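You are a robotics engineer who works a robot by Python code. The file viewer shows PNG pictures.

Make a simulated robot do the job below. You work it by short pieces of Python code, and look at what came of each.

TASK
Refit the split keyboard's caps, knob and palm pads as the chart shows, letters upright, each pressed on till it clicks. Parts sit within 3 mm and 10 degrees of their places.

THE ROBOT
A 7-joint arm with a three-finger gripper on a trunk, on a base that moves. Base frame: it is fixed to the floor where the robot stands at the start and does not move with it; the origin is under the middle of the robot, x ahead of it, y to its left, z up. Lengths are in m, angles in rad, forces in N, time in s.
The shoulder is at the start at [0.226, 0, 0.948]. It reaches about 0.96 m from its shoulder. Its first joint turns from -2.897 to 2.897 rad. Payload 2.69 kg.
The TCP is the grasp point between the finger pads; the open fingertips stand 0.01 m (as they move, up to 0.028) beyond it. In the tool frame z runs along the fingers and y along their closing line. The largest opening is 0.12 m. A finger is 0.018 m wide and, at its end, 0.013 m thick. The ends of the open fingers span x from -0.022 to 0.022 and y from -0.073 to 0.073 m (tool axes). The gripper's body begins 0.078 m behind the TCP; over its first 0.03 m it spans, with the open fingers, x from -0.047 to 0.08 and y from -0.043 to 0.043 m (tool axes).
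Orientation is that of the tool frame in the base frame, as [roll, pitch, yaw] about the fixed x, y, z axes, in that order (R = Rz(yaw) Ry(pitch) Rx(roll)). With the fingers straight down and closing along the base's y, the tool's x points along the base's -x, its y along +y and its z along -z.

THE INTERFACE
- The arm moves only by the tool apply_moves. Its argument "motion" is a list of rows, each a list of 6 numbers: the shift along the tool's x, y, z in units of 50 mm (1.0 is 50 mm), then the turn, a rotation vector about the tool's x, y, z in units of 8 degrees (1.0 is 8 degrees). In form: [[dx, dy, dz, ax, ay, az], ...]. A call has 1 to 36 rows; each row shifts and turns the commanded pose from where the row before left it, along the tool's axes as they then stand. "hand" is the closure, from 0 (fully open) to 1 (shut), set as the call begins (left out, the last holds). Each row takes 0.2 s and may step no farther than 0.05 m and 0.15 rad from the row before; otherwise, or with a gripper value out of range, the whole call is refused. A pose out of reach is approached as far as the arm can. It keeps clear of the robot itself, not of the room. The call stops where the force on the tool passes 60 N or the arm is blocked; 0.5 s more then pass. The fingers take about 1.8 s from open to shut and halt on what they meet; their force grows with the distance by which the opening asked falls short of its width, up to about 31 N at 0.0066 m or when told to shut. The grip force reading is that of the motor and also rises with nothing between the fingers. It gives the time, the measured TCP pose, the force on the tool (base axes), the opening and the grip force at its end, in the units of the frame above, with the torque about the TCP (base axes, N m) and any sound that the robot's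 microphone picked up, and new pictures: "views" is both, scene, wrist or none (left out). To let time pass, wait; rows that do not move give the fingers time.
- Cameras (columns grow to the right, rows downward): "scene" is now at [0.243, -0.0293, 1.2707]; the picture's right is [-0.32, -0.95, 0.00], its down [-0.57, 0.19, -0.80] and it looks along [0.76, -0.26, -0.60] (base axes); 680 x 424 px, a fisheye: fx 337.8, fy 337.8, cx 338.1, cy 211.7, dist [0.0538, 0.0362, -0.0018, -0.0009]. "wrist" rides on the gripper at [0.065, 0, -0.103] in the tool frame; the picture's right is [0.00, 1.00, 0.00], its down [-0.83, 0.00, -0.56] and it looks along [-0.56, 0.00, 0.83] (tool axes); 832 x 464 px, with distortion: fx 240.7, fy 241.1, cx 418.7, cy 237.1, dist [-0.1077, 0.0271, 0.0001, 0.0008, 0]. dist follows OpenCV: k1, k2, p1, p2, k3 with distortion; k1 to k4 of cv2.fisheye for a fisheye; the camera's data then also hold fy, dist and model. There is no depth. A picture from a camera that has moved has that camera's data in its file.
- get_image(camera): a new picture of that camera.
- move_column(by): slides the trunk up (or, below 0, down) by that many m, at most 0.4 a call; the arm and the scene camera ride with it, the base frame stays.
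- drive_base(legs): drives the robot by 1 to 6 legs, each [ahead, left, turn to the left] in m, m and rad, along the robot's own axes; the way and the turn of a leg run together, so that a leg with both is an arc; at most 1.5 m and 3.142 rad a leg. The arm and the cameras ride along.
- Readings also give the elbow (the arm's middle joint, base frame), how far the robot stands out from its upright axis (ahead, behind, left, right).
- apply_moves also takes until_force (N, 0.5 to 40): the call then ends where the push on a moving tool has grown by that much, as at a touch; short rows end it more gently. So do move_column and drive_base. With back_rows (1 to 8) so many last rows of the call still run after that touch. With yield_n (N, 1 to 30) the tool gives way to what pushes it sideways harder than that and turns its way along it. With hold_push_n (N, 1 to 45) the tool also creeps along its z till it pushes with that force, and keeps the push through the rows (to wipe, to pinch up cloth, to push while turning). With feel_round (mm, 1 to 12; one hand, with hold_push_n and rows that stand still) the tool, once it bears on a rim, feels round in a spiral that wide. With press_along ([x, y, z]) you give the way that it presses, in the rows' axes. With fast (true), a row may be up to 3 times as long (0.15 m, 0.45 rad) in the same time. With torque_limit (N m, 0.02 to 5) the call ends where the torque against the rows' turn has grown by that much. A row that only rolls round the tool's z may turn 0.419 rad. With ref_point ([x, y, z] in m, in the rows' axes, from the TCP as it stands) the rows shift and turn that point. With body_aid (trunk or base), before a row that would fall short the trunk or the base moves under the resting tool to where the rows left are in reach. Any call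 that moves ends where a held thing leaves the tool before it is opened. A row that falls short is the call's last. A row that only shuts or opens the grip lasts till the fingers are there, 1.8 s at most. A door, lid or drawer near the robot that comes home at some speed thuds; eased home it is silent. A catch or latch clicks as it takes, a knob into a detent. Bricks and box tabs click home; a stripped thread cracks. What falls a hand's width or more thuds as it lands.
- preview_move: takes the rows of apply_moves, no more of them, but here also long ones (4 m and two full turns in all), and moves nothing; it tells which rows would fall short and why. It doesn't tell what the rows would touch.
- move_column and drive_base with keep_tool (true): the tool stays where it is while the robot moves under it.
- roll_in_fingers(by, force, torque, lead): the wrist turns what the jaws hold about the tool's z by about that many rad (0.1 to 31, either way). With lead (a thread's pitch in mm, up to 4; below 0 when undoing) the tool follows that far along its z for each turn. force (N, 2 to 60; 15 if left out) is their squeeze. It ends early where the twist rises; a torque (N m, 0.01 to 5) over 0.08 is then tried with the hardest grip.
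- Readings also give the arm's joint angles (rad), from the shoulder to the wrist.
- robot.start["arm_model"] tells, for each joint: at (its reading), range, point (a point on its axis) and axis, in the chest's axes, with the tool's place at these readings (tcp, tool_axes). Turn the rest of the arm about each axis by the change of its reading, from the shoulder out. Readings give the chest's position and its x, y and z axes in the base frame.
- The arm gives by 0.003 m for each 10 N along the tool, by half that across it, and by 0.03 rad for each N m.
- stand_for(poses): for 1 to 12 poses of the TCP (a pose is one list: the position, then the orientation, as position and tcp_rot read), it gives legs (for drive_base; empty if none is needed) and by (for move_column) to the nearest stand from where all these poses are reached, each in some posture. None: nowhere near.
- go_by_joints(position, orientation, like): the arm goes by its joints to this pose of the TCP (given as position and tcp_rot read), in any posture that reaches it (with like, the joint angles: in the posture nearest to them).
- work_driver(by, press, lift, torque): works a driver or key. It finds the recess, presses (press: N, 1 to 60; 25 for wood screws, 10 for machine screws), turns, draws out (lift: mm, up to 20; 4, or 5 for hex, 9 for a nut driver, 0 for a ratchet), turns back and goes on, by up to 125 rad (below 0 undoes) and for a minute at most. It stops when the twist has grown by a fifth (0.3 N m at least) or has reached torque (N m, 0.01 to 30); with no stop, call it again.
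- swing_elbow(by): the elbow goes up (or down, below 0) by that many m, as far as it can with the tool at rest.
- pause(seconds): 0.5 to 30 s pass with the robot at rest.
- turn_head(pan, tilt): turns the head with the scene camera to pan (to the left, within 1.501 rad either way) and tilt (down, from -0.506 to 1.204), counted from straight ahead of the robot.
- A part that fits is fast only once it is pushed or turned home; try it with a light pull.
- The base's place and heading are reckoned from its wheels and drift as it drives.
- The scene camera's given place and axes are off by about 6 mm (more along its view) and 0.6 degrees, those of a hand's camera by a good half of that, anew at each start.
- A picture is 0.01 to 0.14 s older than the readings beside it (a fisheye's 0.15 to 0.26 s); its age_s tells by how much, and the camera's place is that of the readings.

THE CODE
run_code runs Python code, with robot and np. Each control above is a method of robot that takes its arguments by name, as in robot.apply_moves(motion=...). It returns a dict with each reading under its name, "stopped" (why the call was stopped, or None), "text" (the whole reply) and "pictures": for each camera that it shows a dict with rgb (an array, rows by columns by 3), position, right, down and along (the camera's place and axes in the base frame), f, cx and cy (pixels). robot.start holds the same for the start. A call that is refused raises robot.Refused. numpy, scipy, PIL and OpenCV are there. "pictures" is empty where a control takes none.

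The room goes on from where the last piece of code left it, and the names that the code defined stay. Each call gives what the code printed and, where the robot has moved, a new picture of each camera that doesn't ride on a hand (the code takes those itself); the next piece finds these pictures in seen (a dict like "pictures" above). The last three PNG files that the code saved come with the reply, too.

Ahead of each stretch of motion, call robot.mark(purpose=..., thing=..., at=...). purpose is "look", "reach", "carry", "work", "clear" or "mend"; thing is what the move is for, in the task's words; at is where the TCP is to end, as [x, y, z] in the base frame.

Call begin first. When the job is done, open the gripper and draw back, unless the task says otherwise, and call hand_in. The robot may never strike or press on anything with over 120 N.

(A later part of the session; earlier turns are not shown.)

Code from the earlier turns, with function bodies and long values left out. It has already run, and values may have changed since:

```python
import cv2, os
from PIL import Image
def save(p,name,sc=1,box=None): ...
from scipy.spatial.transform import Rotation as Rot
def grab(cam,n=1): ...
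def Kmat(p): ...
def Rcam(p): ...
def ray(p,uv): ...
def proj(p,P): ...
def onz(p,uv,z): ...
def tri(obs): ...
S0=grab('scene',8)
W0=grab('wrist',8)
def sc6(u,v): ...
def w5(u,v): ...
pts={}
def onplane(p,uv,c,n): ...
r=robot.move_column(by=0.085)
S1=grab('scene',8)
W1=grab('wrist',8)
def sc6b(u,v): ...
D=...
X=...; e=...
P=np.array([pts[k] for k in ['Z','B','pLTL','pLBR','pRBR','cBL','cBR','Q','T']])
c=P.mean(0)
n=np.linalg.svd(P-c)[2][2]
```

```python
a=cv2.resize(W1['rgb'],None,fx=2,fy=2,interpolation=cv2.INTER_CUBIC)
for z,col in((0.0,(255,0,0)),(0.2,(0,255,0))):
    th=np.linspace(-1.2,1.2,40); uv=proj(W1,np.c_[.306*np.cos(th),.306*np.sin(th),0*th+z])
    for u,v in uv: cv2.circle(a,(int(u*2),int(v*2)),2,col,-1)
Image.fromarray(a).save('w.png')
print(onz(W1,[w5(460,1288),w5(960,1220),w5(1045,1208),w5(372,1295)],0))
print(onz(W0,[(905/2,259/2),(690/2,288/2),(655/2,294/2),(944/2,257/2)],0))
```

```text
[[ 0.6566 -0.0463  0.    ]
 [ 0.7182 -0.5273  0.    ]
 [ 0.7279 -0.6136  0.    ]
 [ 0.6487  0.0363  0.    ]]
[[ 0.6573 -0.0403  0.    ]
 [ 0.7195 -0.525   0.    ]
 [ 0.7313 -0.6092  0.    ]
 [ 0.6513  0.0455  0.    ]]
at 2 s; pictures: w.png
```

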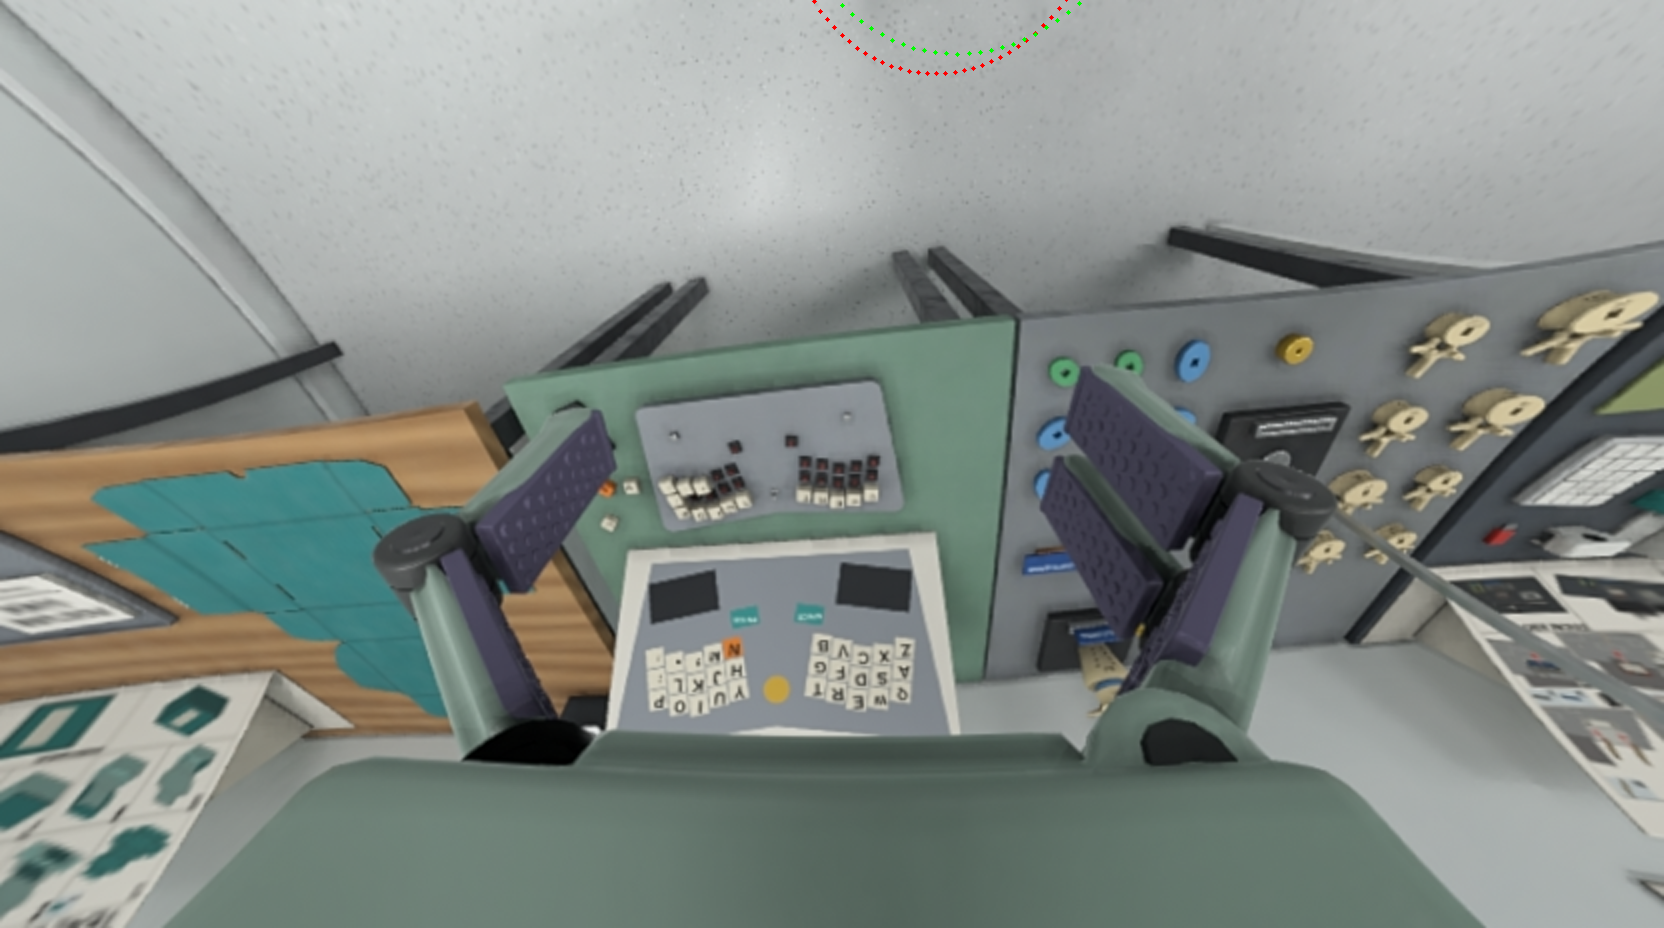

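```python
robot.mark(purpose='reach',thing='loose caps behind the chart',at=[0.90,-0.44,1.106])
r=robot.drive_base(legs=[[0.315,-0.346,0.128]])
print(r['text'])
S2=grab('scene',8);W2=grab('wrist',8)
save(S2,'s.png',2)
save(W2['rgb'][::-1,::-1],'w.png',2)
```

```text
time: 5.0
position: [0.896, -0.447, 1.1081]
tcp_rot: [-3.141, 0.001, -3.023]
contact_force: [0.2, 1.0, -0.2]
ft_torque: [-0.02, -0.02, 0.02]
grip_width: 0.1198
grip_force: 0.0
joint angles: [-0.548, 1.984, 0.99, 1.883, 0.958, 1.934, 1.564]
elbow: [0.8308, -0.124, 1.1934]
trunk travel left (down, up): [-0.61, 0.003]
robot x, y, heading: [0.3322, -0.3256, 0.122]
stands out: [0.606, 0.306, 0.306, 0.306]
chest position: [0.4611, -0.3104, 1.0326]
chest axes: [[0.993, 0.1184, 0.0003], [-0.1184, 0.993, -0.0004], [-0.0004, 0.0003, 1.0]]
head pan, tilt: [-0.325, 0.641]
at 5 s; pictures: scene, s.png, w.png
```

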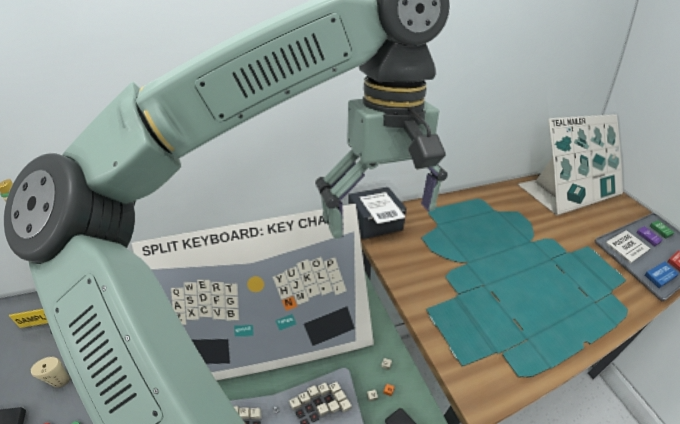

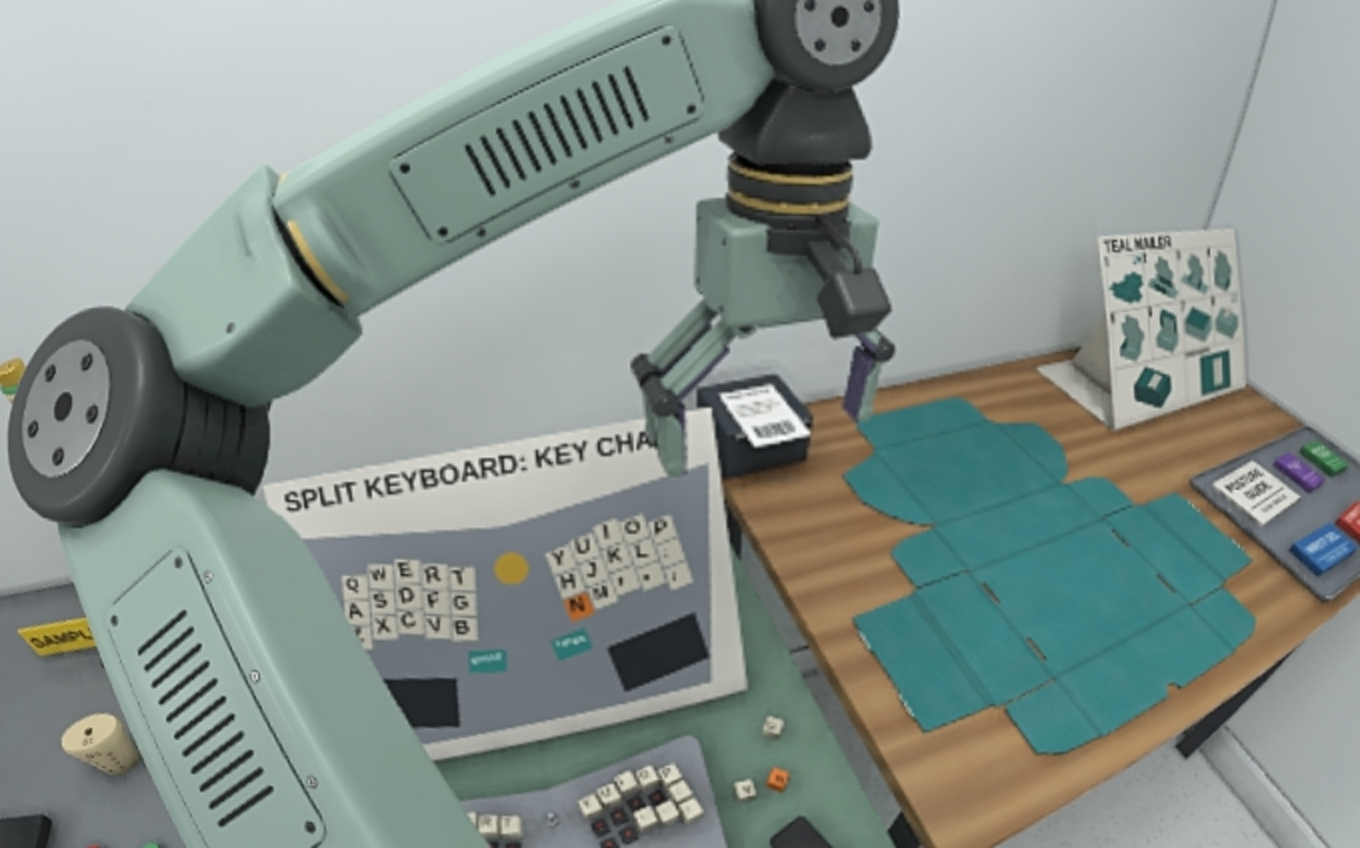

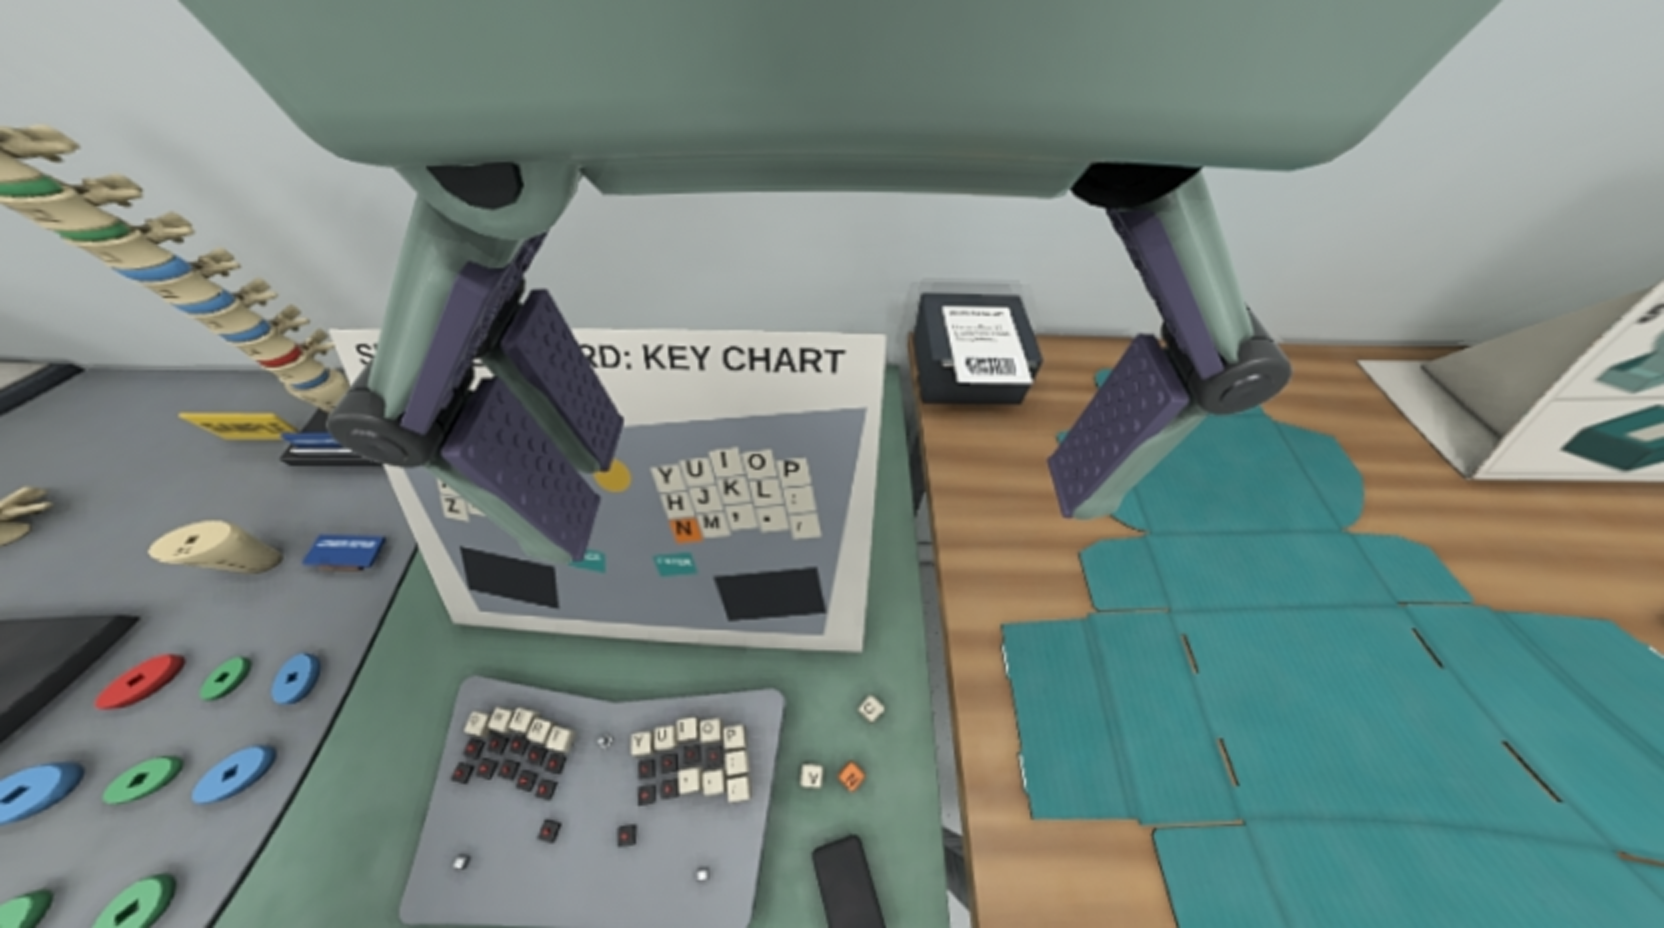

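```python
def w2(u,v): return (831-((u+.5)/2-.5),463-((v+.5)/2-.5))
def s2(u,v): return ((u+.5)/2-.5,(v+.5)/2-.5)
print('chartTL',tri([(S1,sc6b(258,231)),(S2,s2(264,486)),(W2,w2(331,330))]))
print('chartTR',tri([(S2,s2(710,408)),(W2,w2(886,335))]))
print('chartBR',tri([(S1,sc6b(1226,668)),(S2,s2(747,690)),(W2,w2(862,651)),(W1,w5(1140,541))]))
print('chartBL',tri([(S1,sc6b(413,904)),(W2,w2(453,624)),(W1,w5(372,589))]))
print('C',tri([(S1,sc6b(1296,715)),(S2,s2(773,725)),(W2,w2(871,708)),(W1,w5(1186,607))]))
print('studL',tri([(S1,sc6b(793,1113)),(W2,w2(460,861)),(W1,w5(592,877))]))
print('studR',tri([(S1,sc6b(1213,954)),(W2,w2(702,875)),(W1,w5(1023,828))]))
print('table back right',onz(W2,[w2(899,366),w2(80,369),w2(330,420)],0.725))
print('spine top',tri([(S0,s2(250,163)),(S2,s2(8,368))]))
def pose(r): 
    return np.array(r['position'],float),Rot.from_euler('xyz',r['tcp_rot']).as_matrix()
def Rdown(yaw):  # yaw=0: tool x along -x, y along +y
    return Rot.from_euler('z',yaw).as_matrix()@np.diag([-1.,1,-1])
def rows_from(poses,p0,R0):
    rows=[]
    for p,R in poses:
        rows.append(list(R0.T@(p-p0)/0.05)+list(Rot.from_matrix(R0.T@R).as_rotvec()/np.radians(8))); p0,R0=p,R
    return [[float(x) for x in r] for r in rows]
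print({k:v for k,v in r.items() if k not in('text','pictures')})
p0,R0=pose(r)
print(robot.preview_move(motion=rows_from([(np.array([1.16,-0.22,1.08]),Rdown(0.127))],p0,R0))['text'])
```

```text
chartTL (array([ 1.0513, -0.0431,  0.9828]), [array([0.3, 0.4]), array([0. , 0.8]), array([0.8, 1.8])])
chartTR (array([ 1.092 , -0.4656,  0.9776]), [array([0.6, 0.8]), array([0.5, 1.3])])
chartBR (array([ 0.9316, -0.4766,  0.7263]), [array([1.6, 0.1]), array([1.4, 0.4]), array([1.5, 1.1]), array([1.5, 0.5])])
chartBL (array([ 0.8962, -0.0573,  0.7224]), [array([1.3, 1. ]), array([0.3, 0.7]), array([0.8, 0.7])])
C (array([ 0.882 , -0.489 ,  0.7307]), [array([1.5, 0.2]), array([1.1, 0.9]), array([1.5, 1.5]), array([1.1, 0.8])])
studL (array([ 0.7185, -0.1771,  0.7412]), [array([1.4, 0.8]), array([-0.1, -0.1]), array([1.2, 1.3])])
studR (array([ 0.7412, -0.3702,  0.7425]), [array([1.8, 0.4]), array([0.6, 0.7]), array([1.3, 0.7])])
table back right [[ 1.3091 -0.5004  0.725 ]
 [ 1.1644  0.7101  0.725 ]
 [ 1.122   0.2759  0.725 ]]
spine top (array([1.1302, 0.2257, 1.1046]), [array([-0.3, -0.4]), array([0.4, 0.5])])
{'stopped': None, 'time': 5.0, 'position': [0.896, -0.447, 1.1081], 'tcp_rot': [-3.141, 0.001, -3.023], 'contact_force': [0.2, 1.0, -0.2], 'ft_torque': [-0.02, -0.02, 0.02], 'grip_width': 0.1198, 'grip_force': 0.0, 'joint angles': [-0.548, 1.984, 0.99, 1.883, 0.958, 1.934, 1.564], 'elbow': [0.8308, -0.124, 1.1934], 'trunk travel left (down, up)': [-0.61, 0.003], 'robot x, y, heading': [0.3322, -0.3256, 0.122], 'stands out': [0.606, 0.306, 0.306, 0.306], 'chest position': [0.4611, -0.3104, 1.0326], 'chest axes': [[0.993, 0.1184, 0.0003], [-0.1184, 0.993, -0.0004], [-0.0004, 0.0003, 1.0]], 'head pan, tilt': [-0.325, 0.641]}
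every row is in reach
at 5 s; pictures: scene
```

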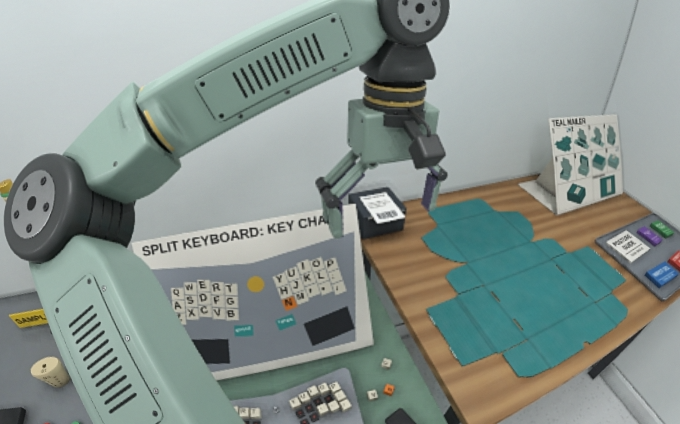

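```python
from scipy.spatial.transform import Slerp
import pickle
ST={'r':r}
PICS={'S0':S0,'S1':S1,'S2':S2,'W0':W0,'W1':W1,'W2':W2}
def cur(): return pose(ST['r'])
def brief(r):
    extra=[l for l in r['text'].split('\n') if not any(l.startswith(k) for k in ('time','position','tcp_rot','contact_force','ft_torque','grip_','joint','elbow','trunk','robot x','stands','chest','head pan'))]
    print('t',r['time'],'p',r['position'],'rot',r['tcp_rot'],'F',r['contact_force'],'T',r['ft_torque'],'w',r['grip_width'],r['grip_force'],'\n  q',r['joint angles'],'el',r['elbow'],'tr',r['trunk travel left (down, up)'][1],extra if extra else '')
def path(way,p0,R0,step=0.04,rstep=0.13,rnd=0.03):
    # polyline through way=[(p,R),..] with rounded corners and eased ends
    P=[p0]+[np.asarray(w[0],float) for w in way]; Rs=[R0]+[w[1] for w in way]
    L=[max(np.linalg.norm(P[i+1]-P[i])/step,np.linalg.norm(Rot.from_matrix(Rs[i].T@Rs[i+1]).as_rotvec())/rstep,1e-3) for i in range(len(way))]
    S=np.r_[0,np.cumsum(L)]; sl=Slerp(S,Rot.from_matrix(np.array(Rs))); P=np.array(P)
    n=int(np.ceil(S[-1]+1.0)); v=np.ones(n)
    if n>2: v[0]=0.55; v[-1]=0.45
    s=np.cumsum(v)/v.sum()*S[-1]; s[-1]=S[-1]
    f=lambda t: np.array([np.interp(t,S,P[:,k]) for k in range(3)])
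    out=[]
    for t in s:
        h=min(rnd/step,t,S[-1]-t)
        out.append((np.mean([f(t+u) for u in np.linspace(-h,h,7)],0),sl(min(t,S[-1])).as_matrix()))
    return out
def go(way,hand=None,step=0.04,rstep=0.13,rnd=0.03,quiet=False,**kw):
    p0,R0=cur(); rows=rows_from(path(way,p0,R0,step,rstep,rnd),p0,R0)
    if hand is not None: kw['hand']=float(hand)
    for i in range(0,len(rows),36):
        r=robot.apply_moves(motion=rows[i:i+36],**kw); ST['r']=r
        if r['stopped']: print('STOPPED',r['stopped']); break
    if not quiet: brief(r); print('  err mm',(np.array(r['position'])-way[-1][0])*1000,'deg',np.degrees(Rot.from_matrix(pose(r)[1]@way[-1][1].T).as_rotvec()))
    return r
def shot(name,n=6):
    p=grab('wrist',n); p['r']={k:v for k,v in ST['r'].items() if k!='pictures'}; PICS[name]=p; return p
robot.mark(purpose='look',thing='loose parts behind the chart',at=[1.17,-0.25,1.06])
go([(np.array([1.17,-0.25,1.06]),Rdown(0.127))])
W3=shot('W3',8)
save(W3['rgb'][::-1,::-1],'w.png',2)
```

```text
t 7.3 p [1.171, -0.2493, 1.0594] rot [-3.14, -0.005, -3.016] F [0.1, 0.1, -0.7] T [0.03, 0.0, 0.01] w 0.1198 0.1 
  q [-0.492, 1.918, 1.363, 0.991, 1.375, 1.932, 2.564] el [0.8547, -0.1364, 1.1623] tr 0.003 
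  err mm [ 1.   0.7 -0.6] deg [-0.1266  0.2727 -0.0804]
at 7 s; pictures: scene, w.png
```

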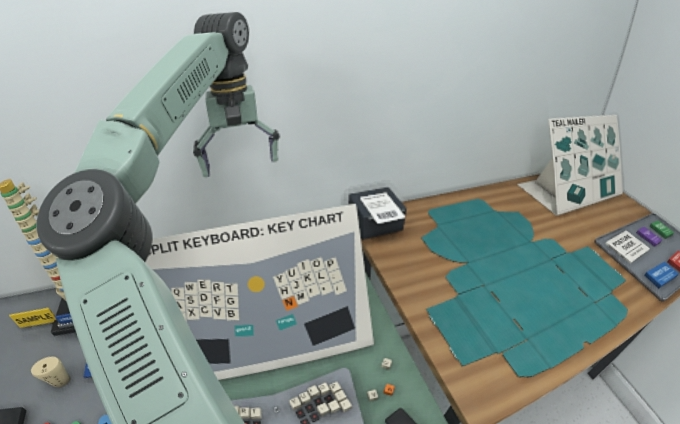

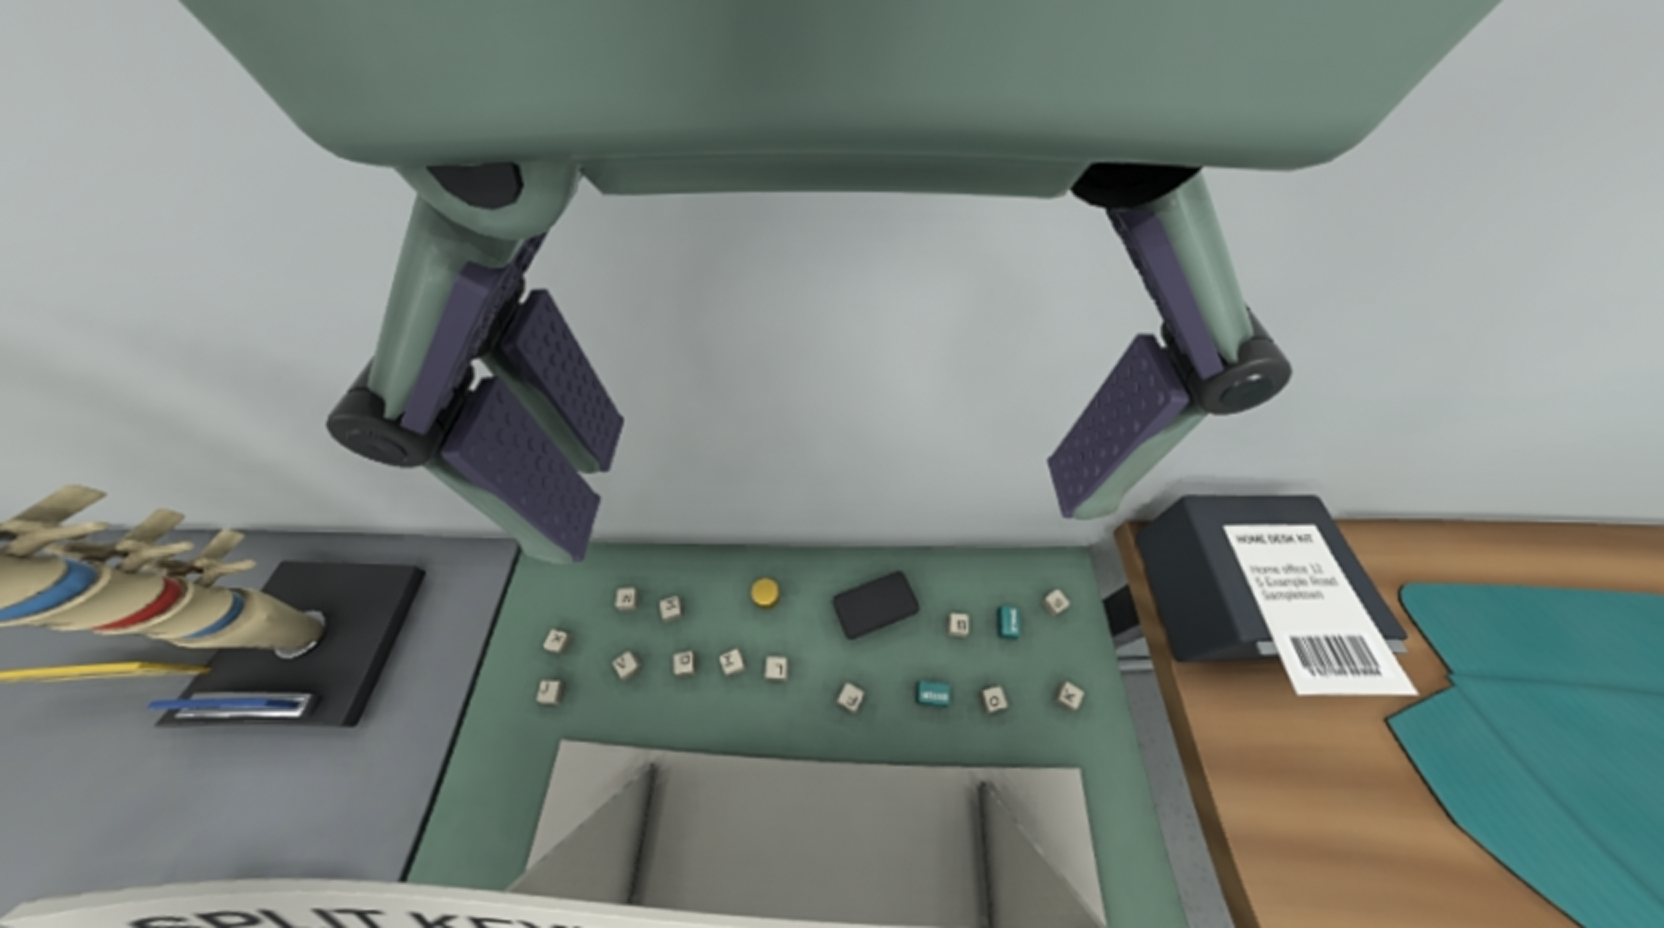

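```python
TH=0.127
EX=np.array([np.cos(TH),np.sin(TH),0]);EY=np.array([-np.sin(TH),np.cos(TH),0]);EZ=np.array([0,0,1.])
def ortho(p,c,z,wid,hei,res,yaw=TH):
    # picture up = heading yaw, right = -left
    ex=np.array([np.cos(yaw),np.sin(yaw),0]);ey=np.array([-np.sin(yaw),np.cos(yaw),0])
    nu=int(round(wid/res));nv=int(round(hei/res))
    U,V=np.meshgrid((np.arange(nu)-nu/2+.5)*res,(np.arange(nv)-nv/2+.5)*res)
    P=np.array([c[0],c[1],z])-U[...,None]*ey-V[...,None]*ex
    uv=proj(p,P.reshape(-1,3)).reshape(nv,nu,2).astype(np.float32)
    im=cv2.remap(np.asarray(p['rgb']),uv[...,0],uv[...,1],cv2.INTER_CUBIC)
    return im,(lambda u,v: np.array([c[0],c[1],z])-(u-nu/2+.5)*res*ey-(v-nv/2+.5)*res*ex)
W3=shot('W3',16)
im,f=ortho(W3,(1.17,-0.22),0.735,0.58,0.24,0.0003)
Image.fromarray(im).save('o.png')
loose={'J':(549,691),'X':(556,640),'Z':(626,598),'M':(670,607),'V':(625,664),'D':(683,662),'H':(732,661),'L':(776,667),'F':(851,697),'ENTER':(934,692),'G?':(994,699),'K':(1071,695),'B':(959,623),'SPACE':(1009,620),'S':(1058,600),'knob':(765,591),'pad':(876,604)}
B=np.array([0.3322,-0.3256,0])
for k,v in loose.items():
    X=onz(W3,w2(*v),0.735)[0]; print(k,X,'table frame',(X-B)@EX,(X-B)@EY)
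for k,v,z in [('standL',(562,741),.728),('standR',(1080,769),.728),('backL',(522,541),.725),('backR',(1090,547),.725),('topedge',(420,884),.98),('topedge',(760,922),.98)]:
    X=onz(W3,w2(*v),z)[0]; print(k,X,'table frame',(X-B)@EX,(X-B)@EY)
for X in ([1.0513,-0.0431,0.9828],[1.092,-0.4656,0.9776]): print((X-B)@EX,(X-B)@EY)
```

```text
J [ 1.1209 -0.0238  0.735 ] table frame 0.8205546757553 0.1994739535202398
X [ 1.1617 -0.0131  0.735 ] table frame 0.8623877816706165 0.2048744395861551
Z [ 1.2079 -0.0634  0.735 ] table frame 0.9018123978864034 0.14919995659793578
M [ 1.2061 -0.106   0.735 ] table frame 0.8947011658867848 0.10718343366991824
V [ 1.1527 -0.0814  0.735 ] table frame 0.8448618455031228 0.13832574791375582
D [ 1.1622 -0.1303  0.735 ] table frame 0.8480753689188967 0.08854865462619413
H [ 1.1693 -0.1714  0.735 ] table frame 0.8498418163519155 0.04693595686269781
L [ 1.1697 -0.209   0.735 ] table frame 0.8455566975405105 0.00954345025596781
F [ 1.1546 -0.2737  0.735 ] table frame 0.8223449517556338 -0.0526634928076131
ENTER [ 1.1663 -0.341   0.735 ] table frame 0.8254114880731415 -0.1209644001741498
G? [ 1.1659 -0.3907  0.735 ] table frame 0.8187798364775094 -0.17020069874638347
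K [ 1.175  -0.4562  0.735 ] table frame 0.8194596949070725 -0.2363411669467273
B [ 1.2255 -0.3617  0.735 ] table frame 0.88154961750204 -0.14899410443974165
SPACE [ 1.2329 -0.4066  0.735 ] table frame 0.8832180005092098 -0.19441254439836833
S [ 1.2559 -0.4535  0.735 ] table frame 0.9000286623828478 -0.243832293743156
knob [ 1.2327 -0.1875  0.735 ] table frame 0.910707803358473 0.022895583094792473
pad [ 1.2338 -0.2877  0.735 ] table frame 0.8991837873519676 -0.07662123660830074
standL [ 1.0867 -0.046   0.728 ] table frame 0.7838872499264734 0.18178116122087531
standR [ 1.1206 -0.4611  0.728 ] table frame 0.7649352303484905 -0.23424691339133102
backL [1.2487 0.0683 0.725 ] table frame 0.95901405053835 0.2746669008965663
backR [ 1.317  -0.4976  0.725 ] table frame 0.955066382163473 -0.295358249562735
topedge [ 1.055  -0.1408  0.98  ] table frame 0.7404143086939289 0.09180764657491401
topedge [ 1.0623 -0.2452  0.98  ] table frame 0.7344085880135497 -0.01269126873039145
0.7490897414927673 0.18914444001952274
0.7359485812925911 -0.23510790223517042
at 7 s; pictures: o.png
```

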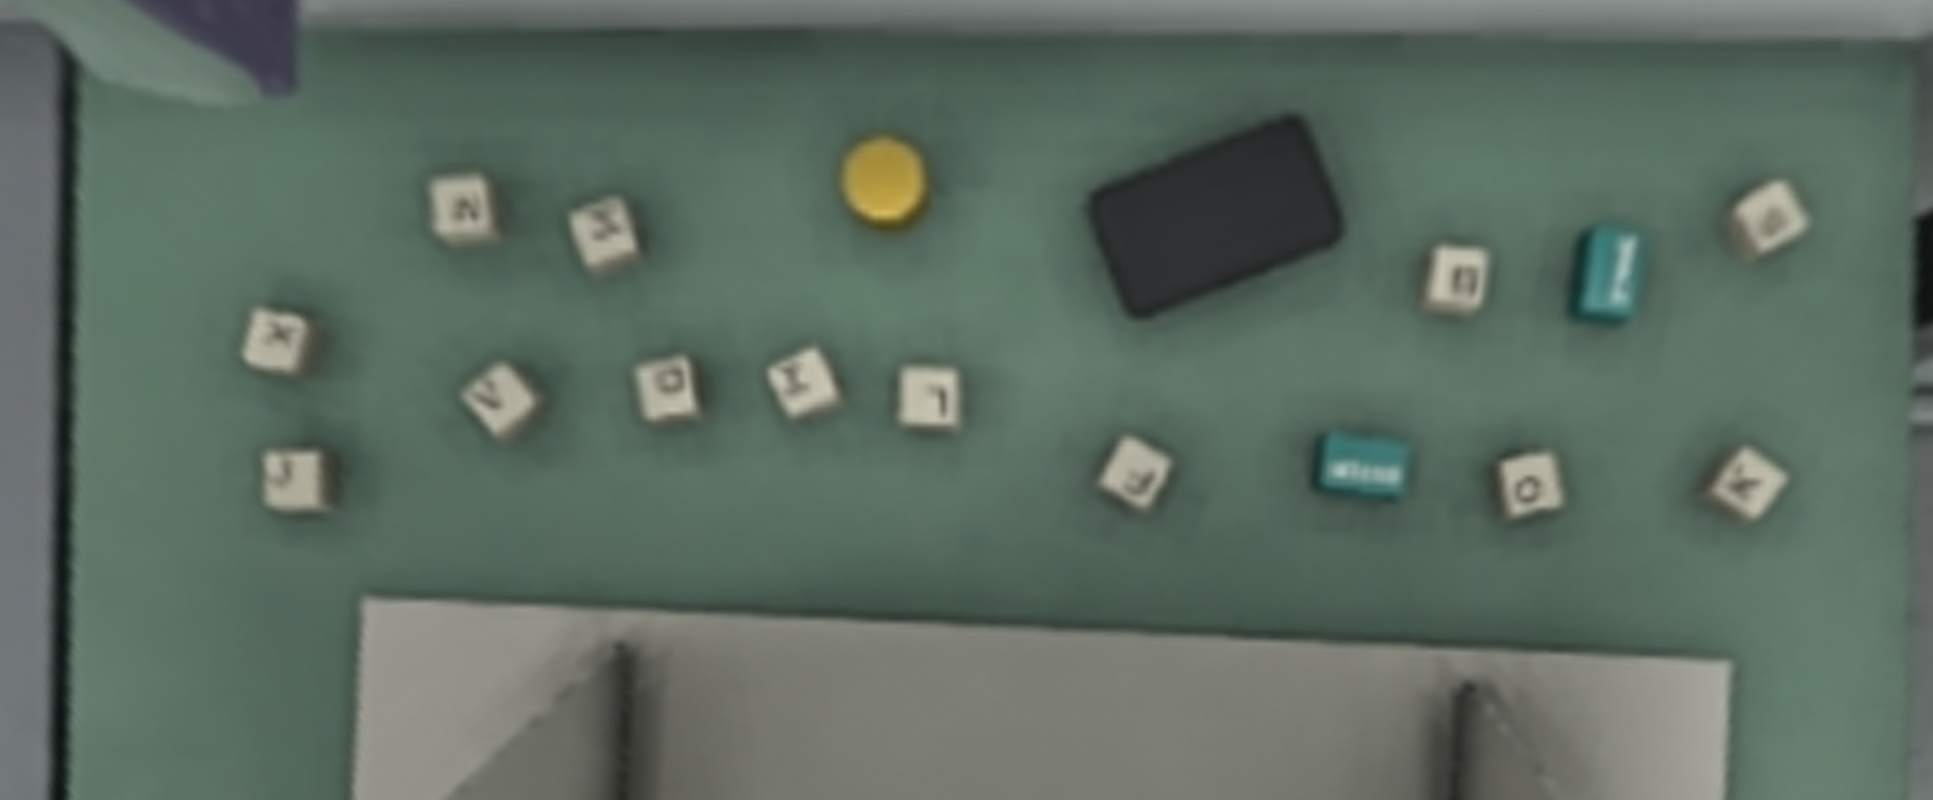

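```python
save(W3['rgb'][::-1,::-1],'w.png',8,(500,220,680,400))
def tf(X):
    X=np.asarray(X,float); return np.stack([(X-B)@EX,(X-B)@EY,X[...,2]],-1)
def ft(x,y,z): return B+x*EX+y*EY+z*EZ
AM=robot.start['arm_model']
def fk(q,r=None):
    r=r or ST['r']
    C=np.array(r['chest position']);A=np.array(r['chest axes']).T
    R=np.eye(3);t=np.zeros(3);out=[]
    for i in range(7):
        a=np.array(AM['axis'][i]);a=a/np.linalg.norm(a);p=np.array(AM['point'][i])
        out.append(R@p+t)
        Ri=Rot.from_rotvec(a*(q[i]-AM['at'][i])).as_matrix()
        t=t+R@(p-Ri@p);R=R@Ri
    out.append(R@np.array(AM['tcp'])+t)
    return np.array(out)@A.T+C, A@R@np.array(AM['tool_axes']).T
J,Rt=fk(ST['r']['joint angles']);print(tf(J),tf(ST['r']['elbow']),tf(ST['r']['position']))
p0,R0=cur()
for nm,X in dict(studL=(0.402,0.098,0.775),studR=(0.400,-0.096,0.775),thumbL=(0.437,0.033,0.785),thumbR=(0.437,-0.03,0.785),Bk=(0.47,0.05,0.785),S=(0.90,-0.244,0.76),Z=(0.902,0.149,0.76)).items():
    way=[(ft(0.68,X[1]/2,1.05),Rdown(TH)),(ft(X[0],X[1],0.85),Rdown(TH)),(ft(*X),Rdown(TH))] if X[0]<0.7 else [(ft(0.87,X[1],1.0),Rdown(TH)),(ft(*X),Rdown(TH))]
    print(nm,robot.preview_move(motion=rows_from(path(way,p0,R0),p0,R0))['text'])
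S3=grab('scene',8);PICS['S3']=S3
save(S3,'s.png',5,(30,0,330,300))
```

```text
[[ 0.2308 -0.002   1.1337]
 [ 0.2308 -0.002   1.0337]
 [ 0.3207  0.0452  1.0704]
 [ 0.5444  0.1237  1.163 ]
 [ 0.6518  0.0949  1.2095]
 [ 0.8439 -0.0305  1.2948]
 [ 0.8434 -0.0306  1.2248]
 [ 0.8424 -0.0307  1.0594]] [0.5423 0.1215 1.1623] [ 0.8417 -0.0306  1.0594]
studL would fall short: row 13, 14, 15, 16, 17 (row 13: joint 4 at its end (1 is at the shoulder); short by 0.029 m and 0.0 rad; the last pose is in reach with the trunk moved by -0.25 m; with body_aid the robot looks for a place from which the rows are in reach)
studR would fall short: row 12, 13, 14, 15, 16 (row 12: joint 4 at its end (1 is at the shoulder); short by 0.027 m and 0.0 rad; the last pose is in reach with the trunk moved by -0.25 m; with body_aid the robot looks for a place from which the rows are in reach)
thumbL would fall short: row 12, 13, 14, 15 (row 12: joint 4 at its end (1 is at the shoulder); short by 0.032 m and 0.0 rad; the last pose is in reach with the trunk moved by -0.2 m; with body_aid the robot looks for a place from which the rows are in reach)
thumbR would fall short: row 12, 13, 14, 15 (row 12: joint 4 at its end (1 is at the shoulder); short by 0.034 m and 0.0 rad; the last pose is in reach with the trunk moved by -0.2 m; with body_aid the robot looks for a place from which the rows are in reach)
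Bk would fall short: row 13, 14 (row 13: joint 4 at its end (1 is at the shoulder); short by 0.034 m and 0.0 rad; the last pose is in reach with the trunk moved by -0.15 m; with body_aid the robot looks for a place from which the rows are in reach)
S every row is in reach
Z every row is in reach
at 7 s; pictures: scene, w.png, s.png
```

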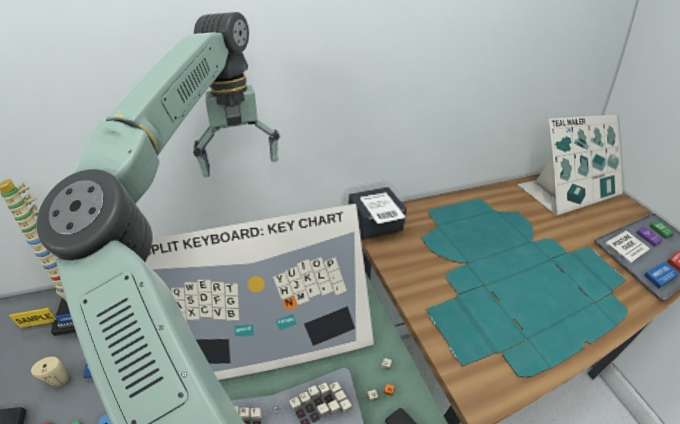

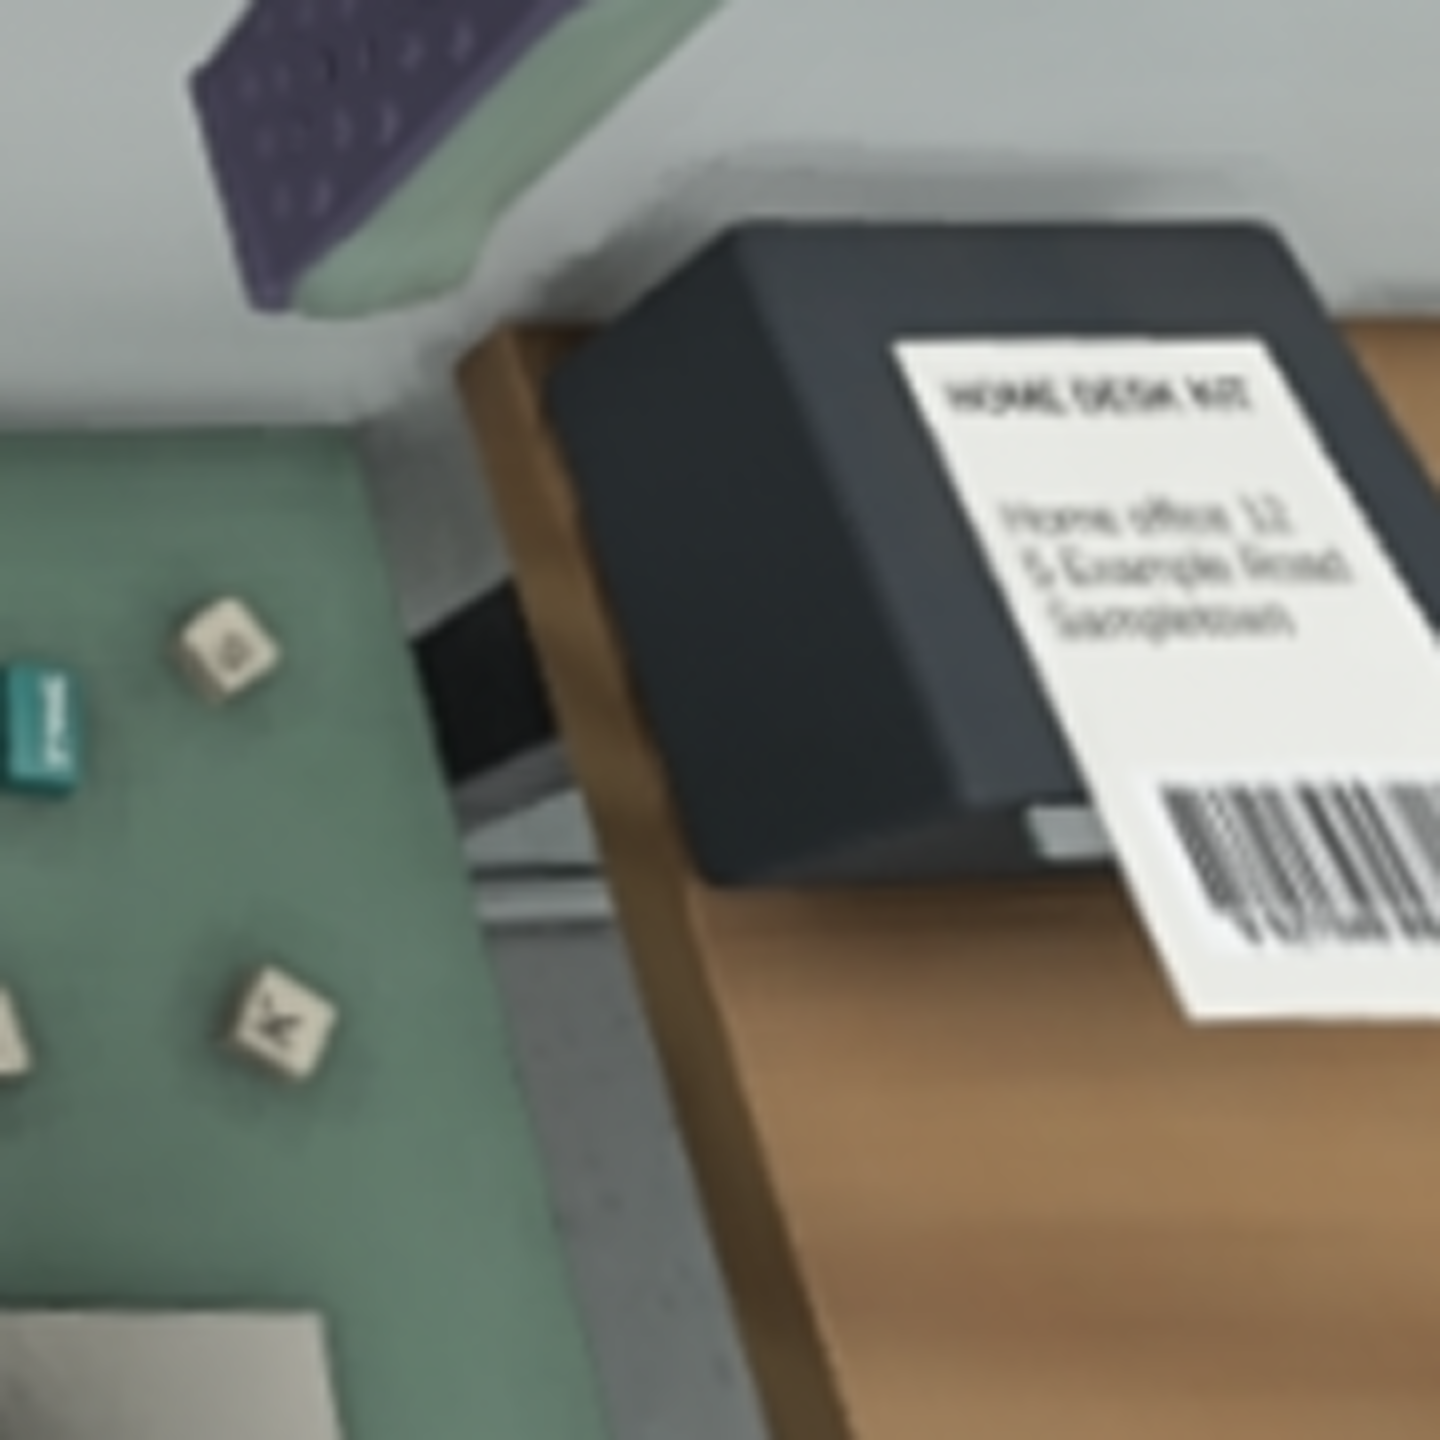

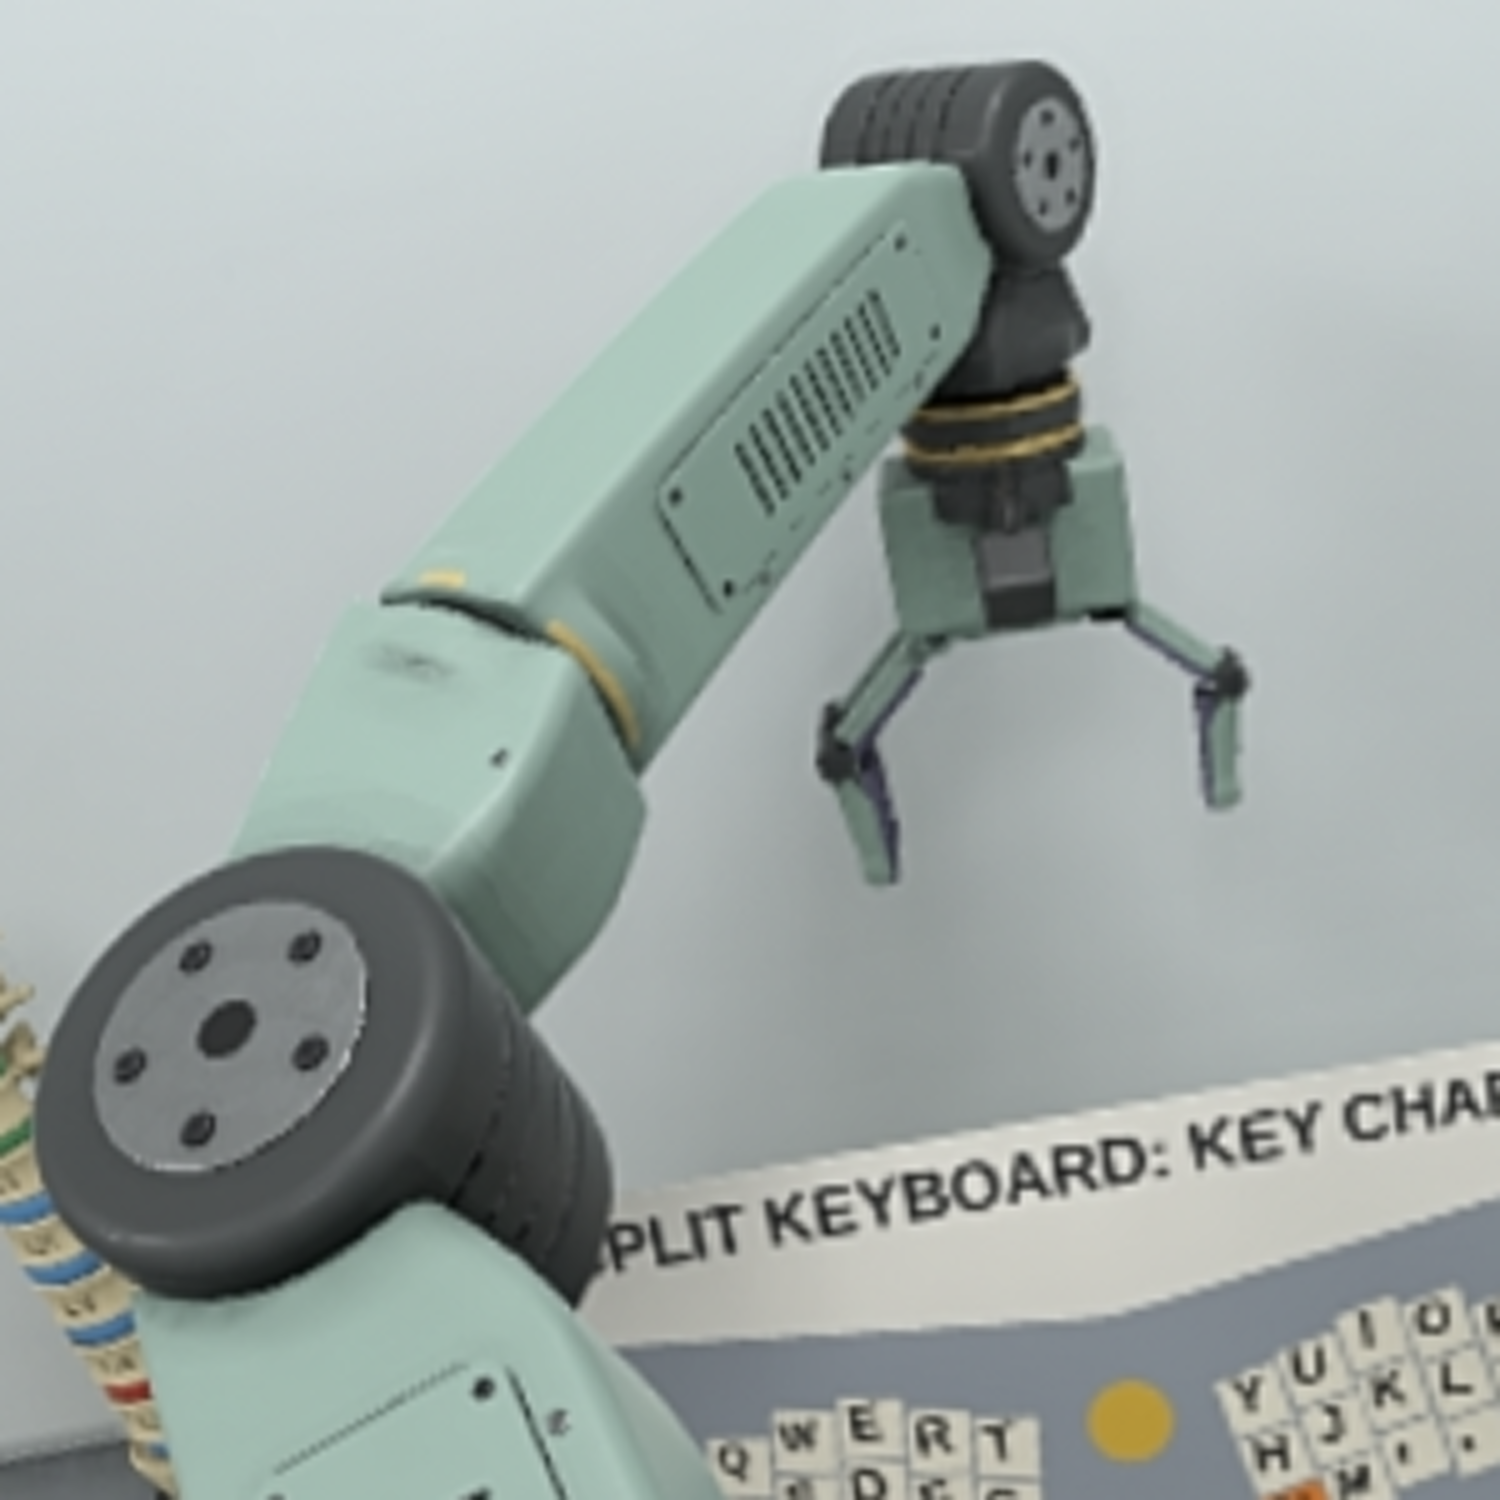

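```python
def w8(u,v): return (831-(500+(u+.5)/8-.5),463-(220+(v+.5)/8-.5))
print('skirt',tf(onz(W3,[w8(540,922)],0)),tf(onz(W3,[w8(540,880)],0.08)))
# wall/floor line seen from the start
print('backedge wood',tf(onz(W3,[w8(520,322),w8(1400,315)],0.76)))
for nm,uv,y in (('gussetL',(505,890),None),('gussetR',(1105,925),None)):
    b=tf(onz(W3,w2(*((652,764) if nm[-1]=='L' else (985,781))),0.728))[0]
    X=onplane(W3,w2(*uv),ft(*b),Rot.from_euler('z',-0.035).apply(EY)); print(nm,b,tf(X))
im,f=ortho(W2,ft(0.46,-0.05,0),0.745,0.48,0.22,0.0003)
Image.fromarray(im).save('o.png')
print(tf(f(0,0)),tf(f(1000,0)))
```

```text
skirt [[ 0.9379 -0.7582  0.    ]] [[ 0.9487 -0.7151  0.08  ]]
backedge wood [[ 0.9673 -0.3225  0.76  ]
 [ 0.9654 -0.564   0.76  ]]
gussetL [0.7708 0.1045 0.728 ] [0.7233 0.1062 0.9024]
gussetR [ 0.7598 -0.1562  0.728 ] [ 0.7101 -0.1544  0.8911]
[0.5698 0.1898 0.745 ] [ 0.5698 -0.1101  0.745 ]
at 7 s; pictures: o.png
```

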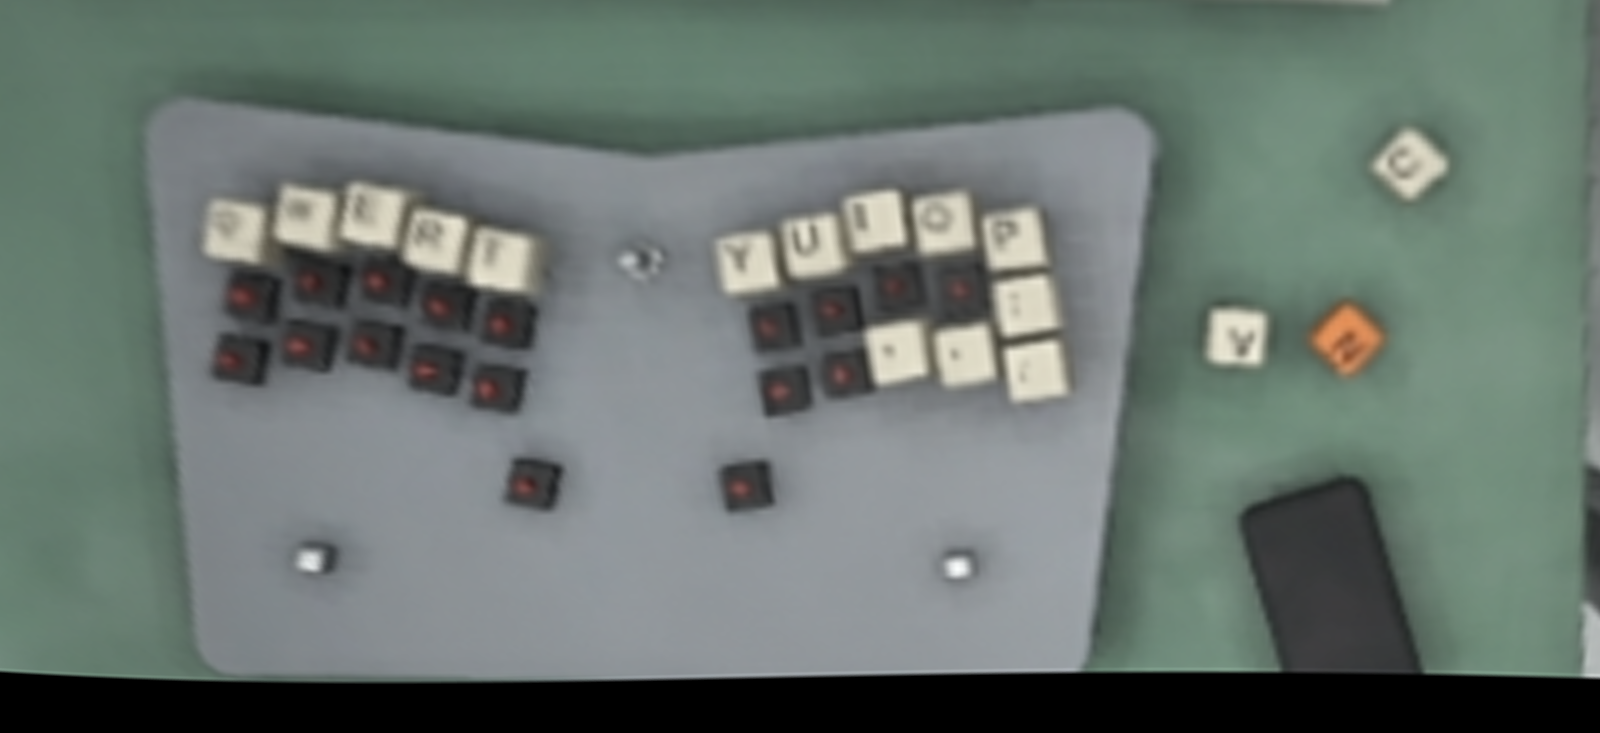

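```python
def Rt(deg): return Rdown(TH+np.radians(deg))
CH0=np.array([0.7495,0.19,0.983]);CH1=np.array([0.736,-0.236,0.983])
def clear(r=None):
    r=r or ST['r'];J,_=fk(r['joint angles'],r);J=tf(J)
    a=J[4]+(J[4]-J[5])*0.4;b=J[5]
    A=a+np.linspace(0,1,60)[:,None]*(b-a);C=CH0+np.linspace(0,1,80)[:,None]*(CH1-CH0)
    d=np.linalg.norm(A[:,None]-C[None],axis=2).min()
    print('  tf tcp',tf(r['position']),'elbow',J[3],'wrist',J[5],'forearm axis to chart edge %.3f'%d)
robot.mark(purpose='reach',thing='thumb cap ENTER',at=list(ft(0.825,-0.121,0.76)))
go([(ft(0.835,-0.10,0.99),Rt(55)),(ft(0.832,-0.121,0.90),Rt(85))],hand=0.72)
clear()
W4=shot('W4',8)
save(W4['rgb'][::-1,::-1],'w.png',2)
```

```text
t 10.2 p [1.1743, -0.3409, 0.8998] rot [-3.139, -0.003, -1.529] F [0.3, -0.2, 0.4] T [0.01, -0.01, 0.01] w 0.0337 0.0 
  q [-0.456, 1.759, 1.55, 1.265, 1.398, 1.642, 0.827] el [0.8766, -0.1353, 1.099] tr 0.003 
  err mm [ 1.4749 -0.6547 -0.2   ] deg [-0.1657 -0.1554  0.1184]
  tf tcp [ 0.8334 -0.1218  0.8998] elbow [0.5649 0.1193 1.1017] wrist [ 0.8335 -0.1207  1.135 ] forearm axis to chart edge 0.141
at 10 s; pictures: scene, w.png
```

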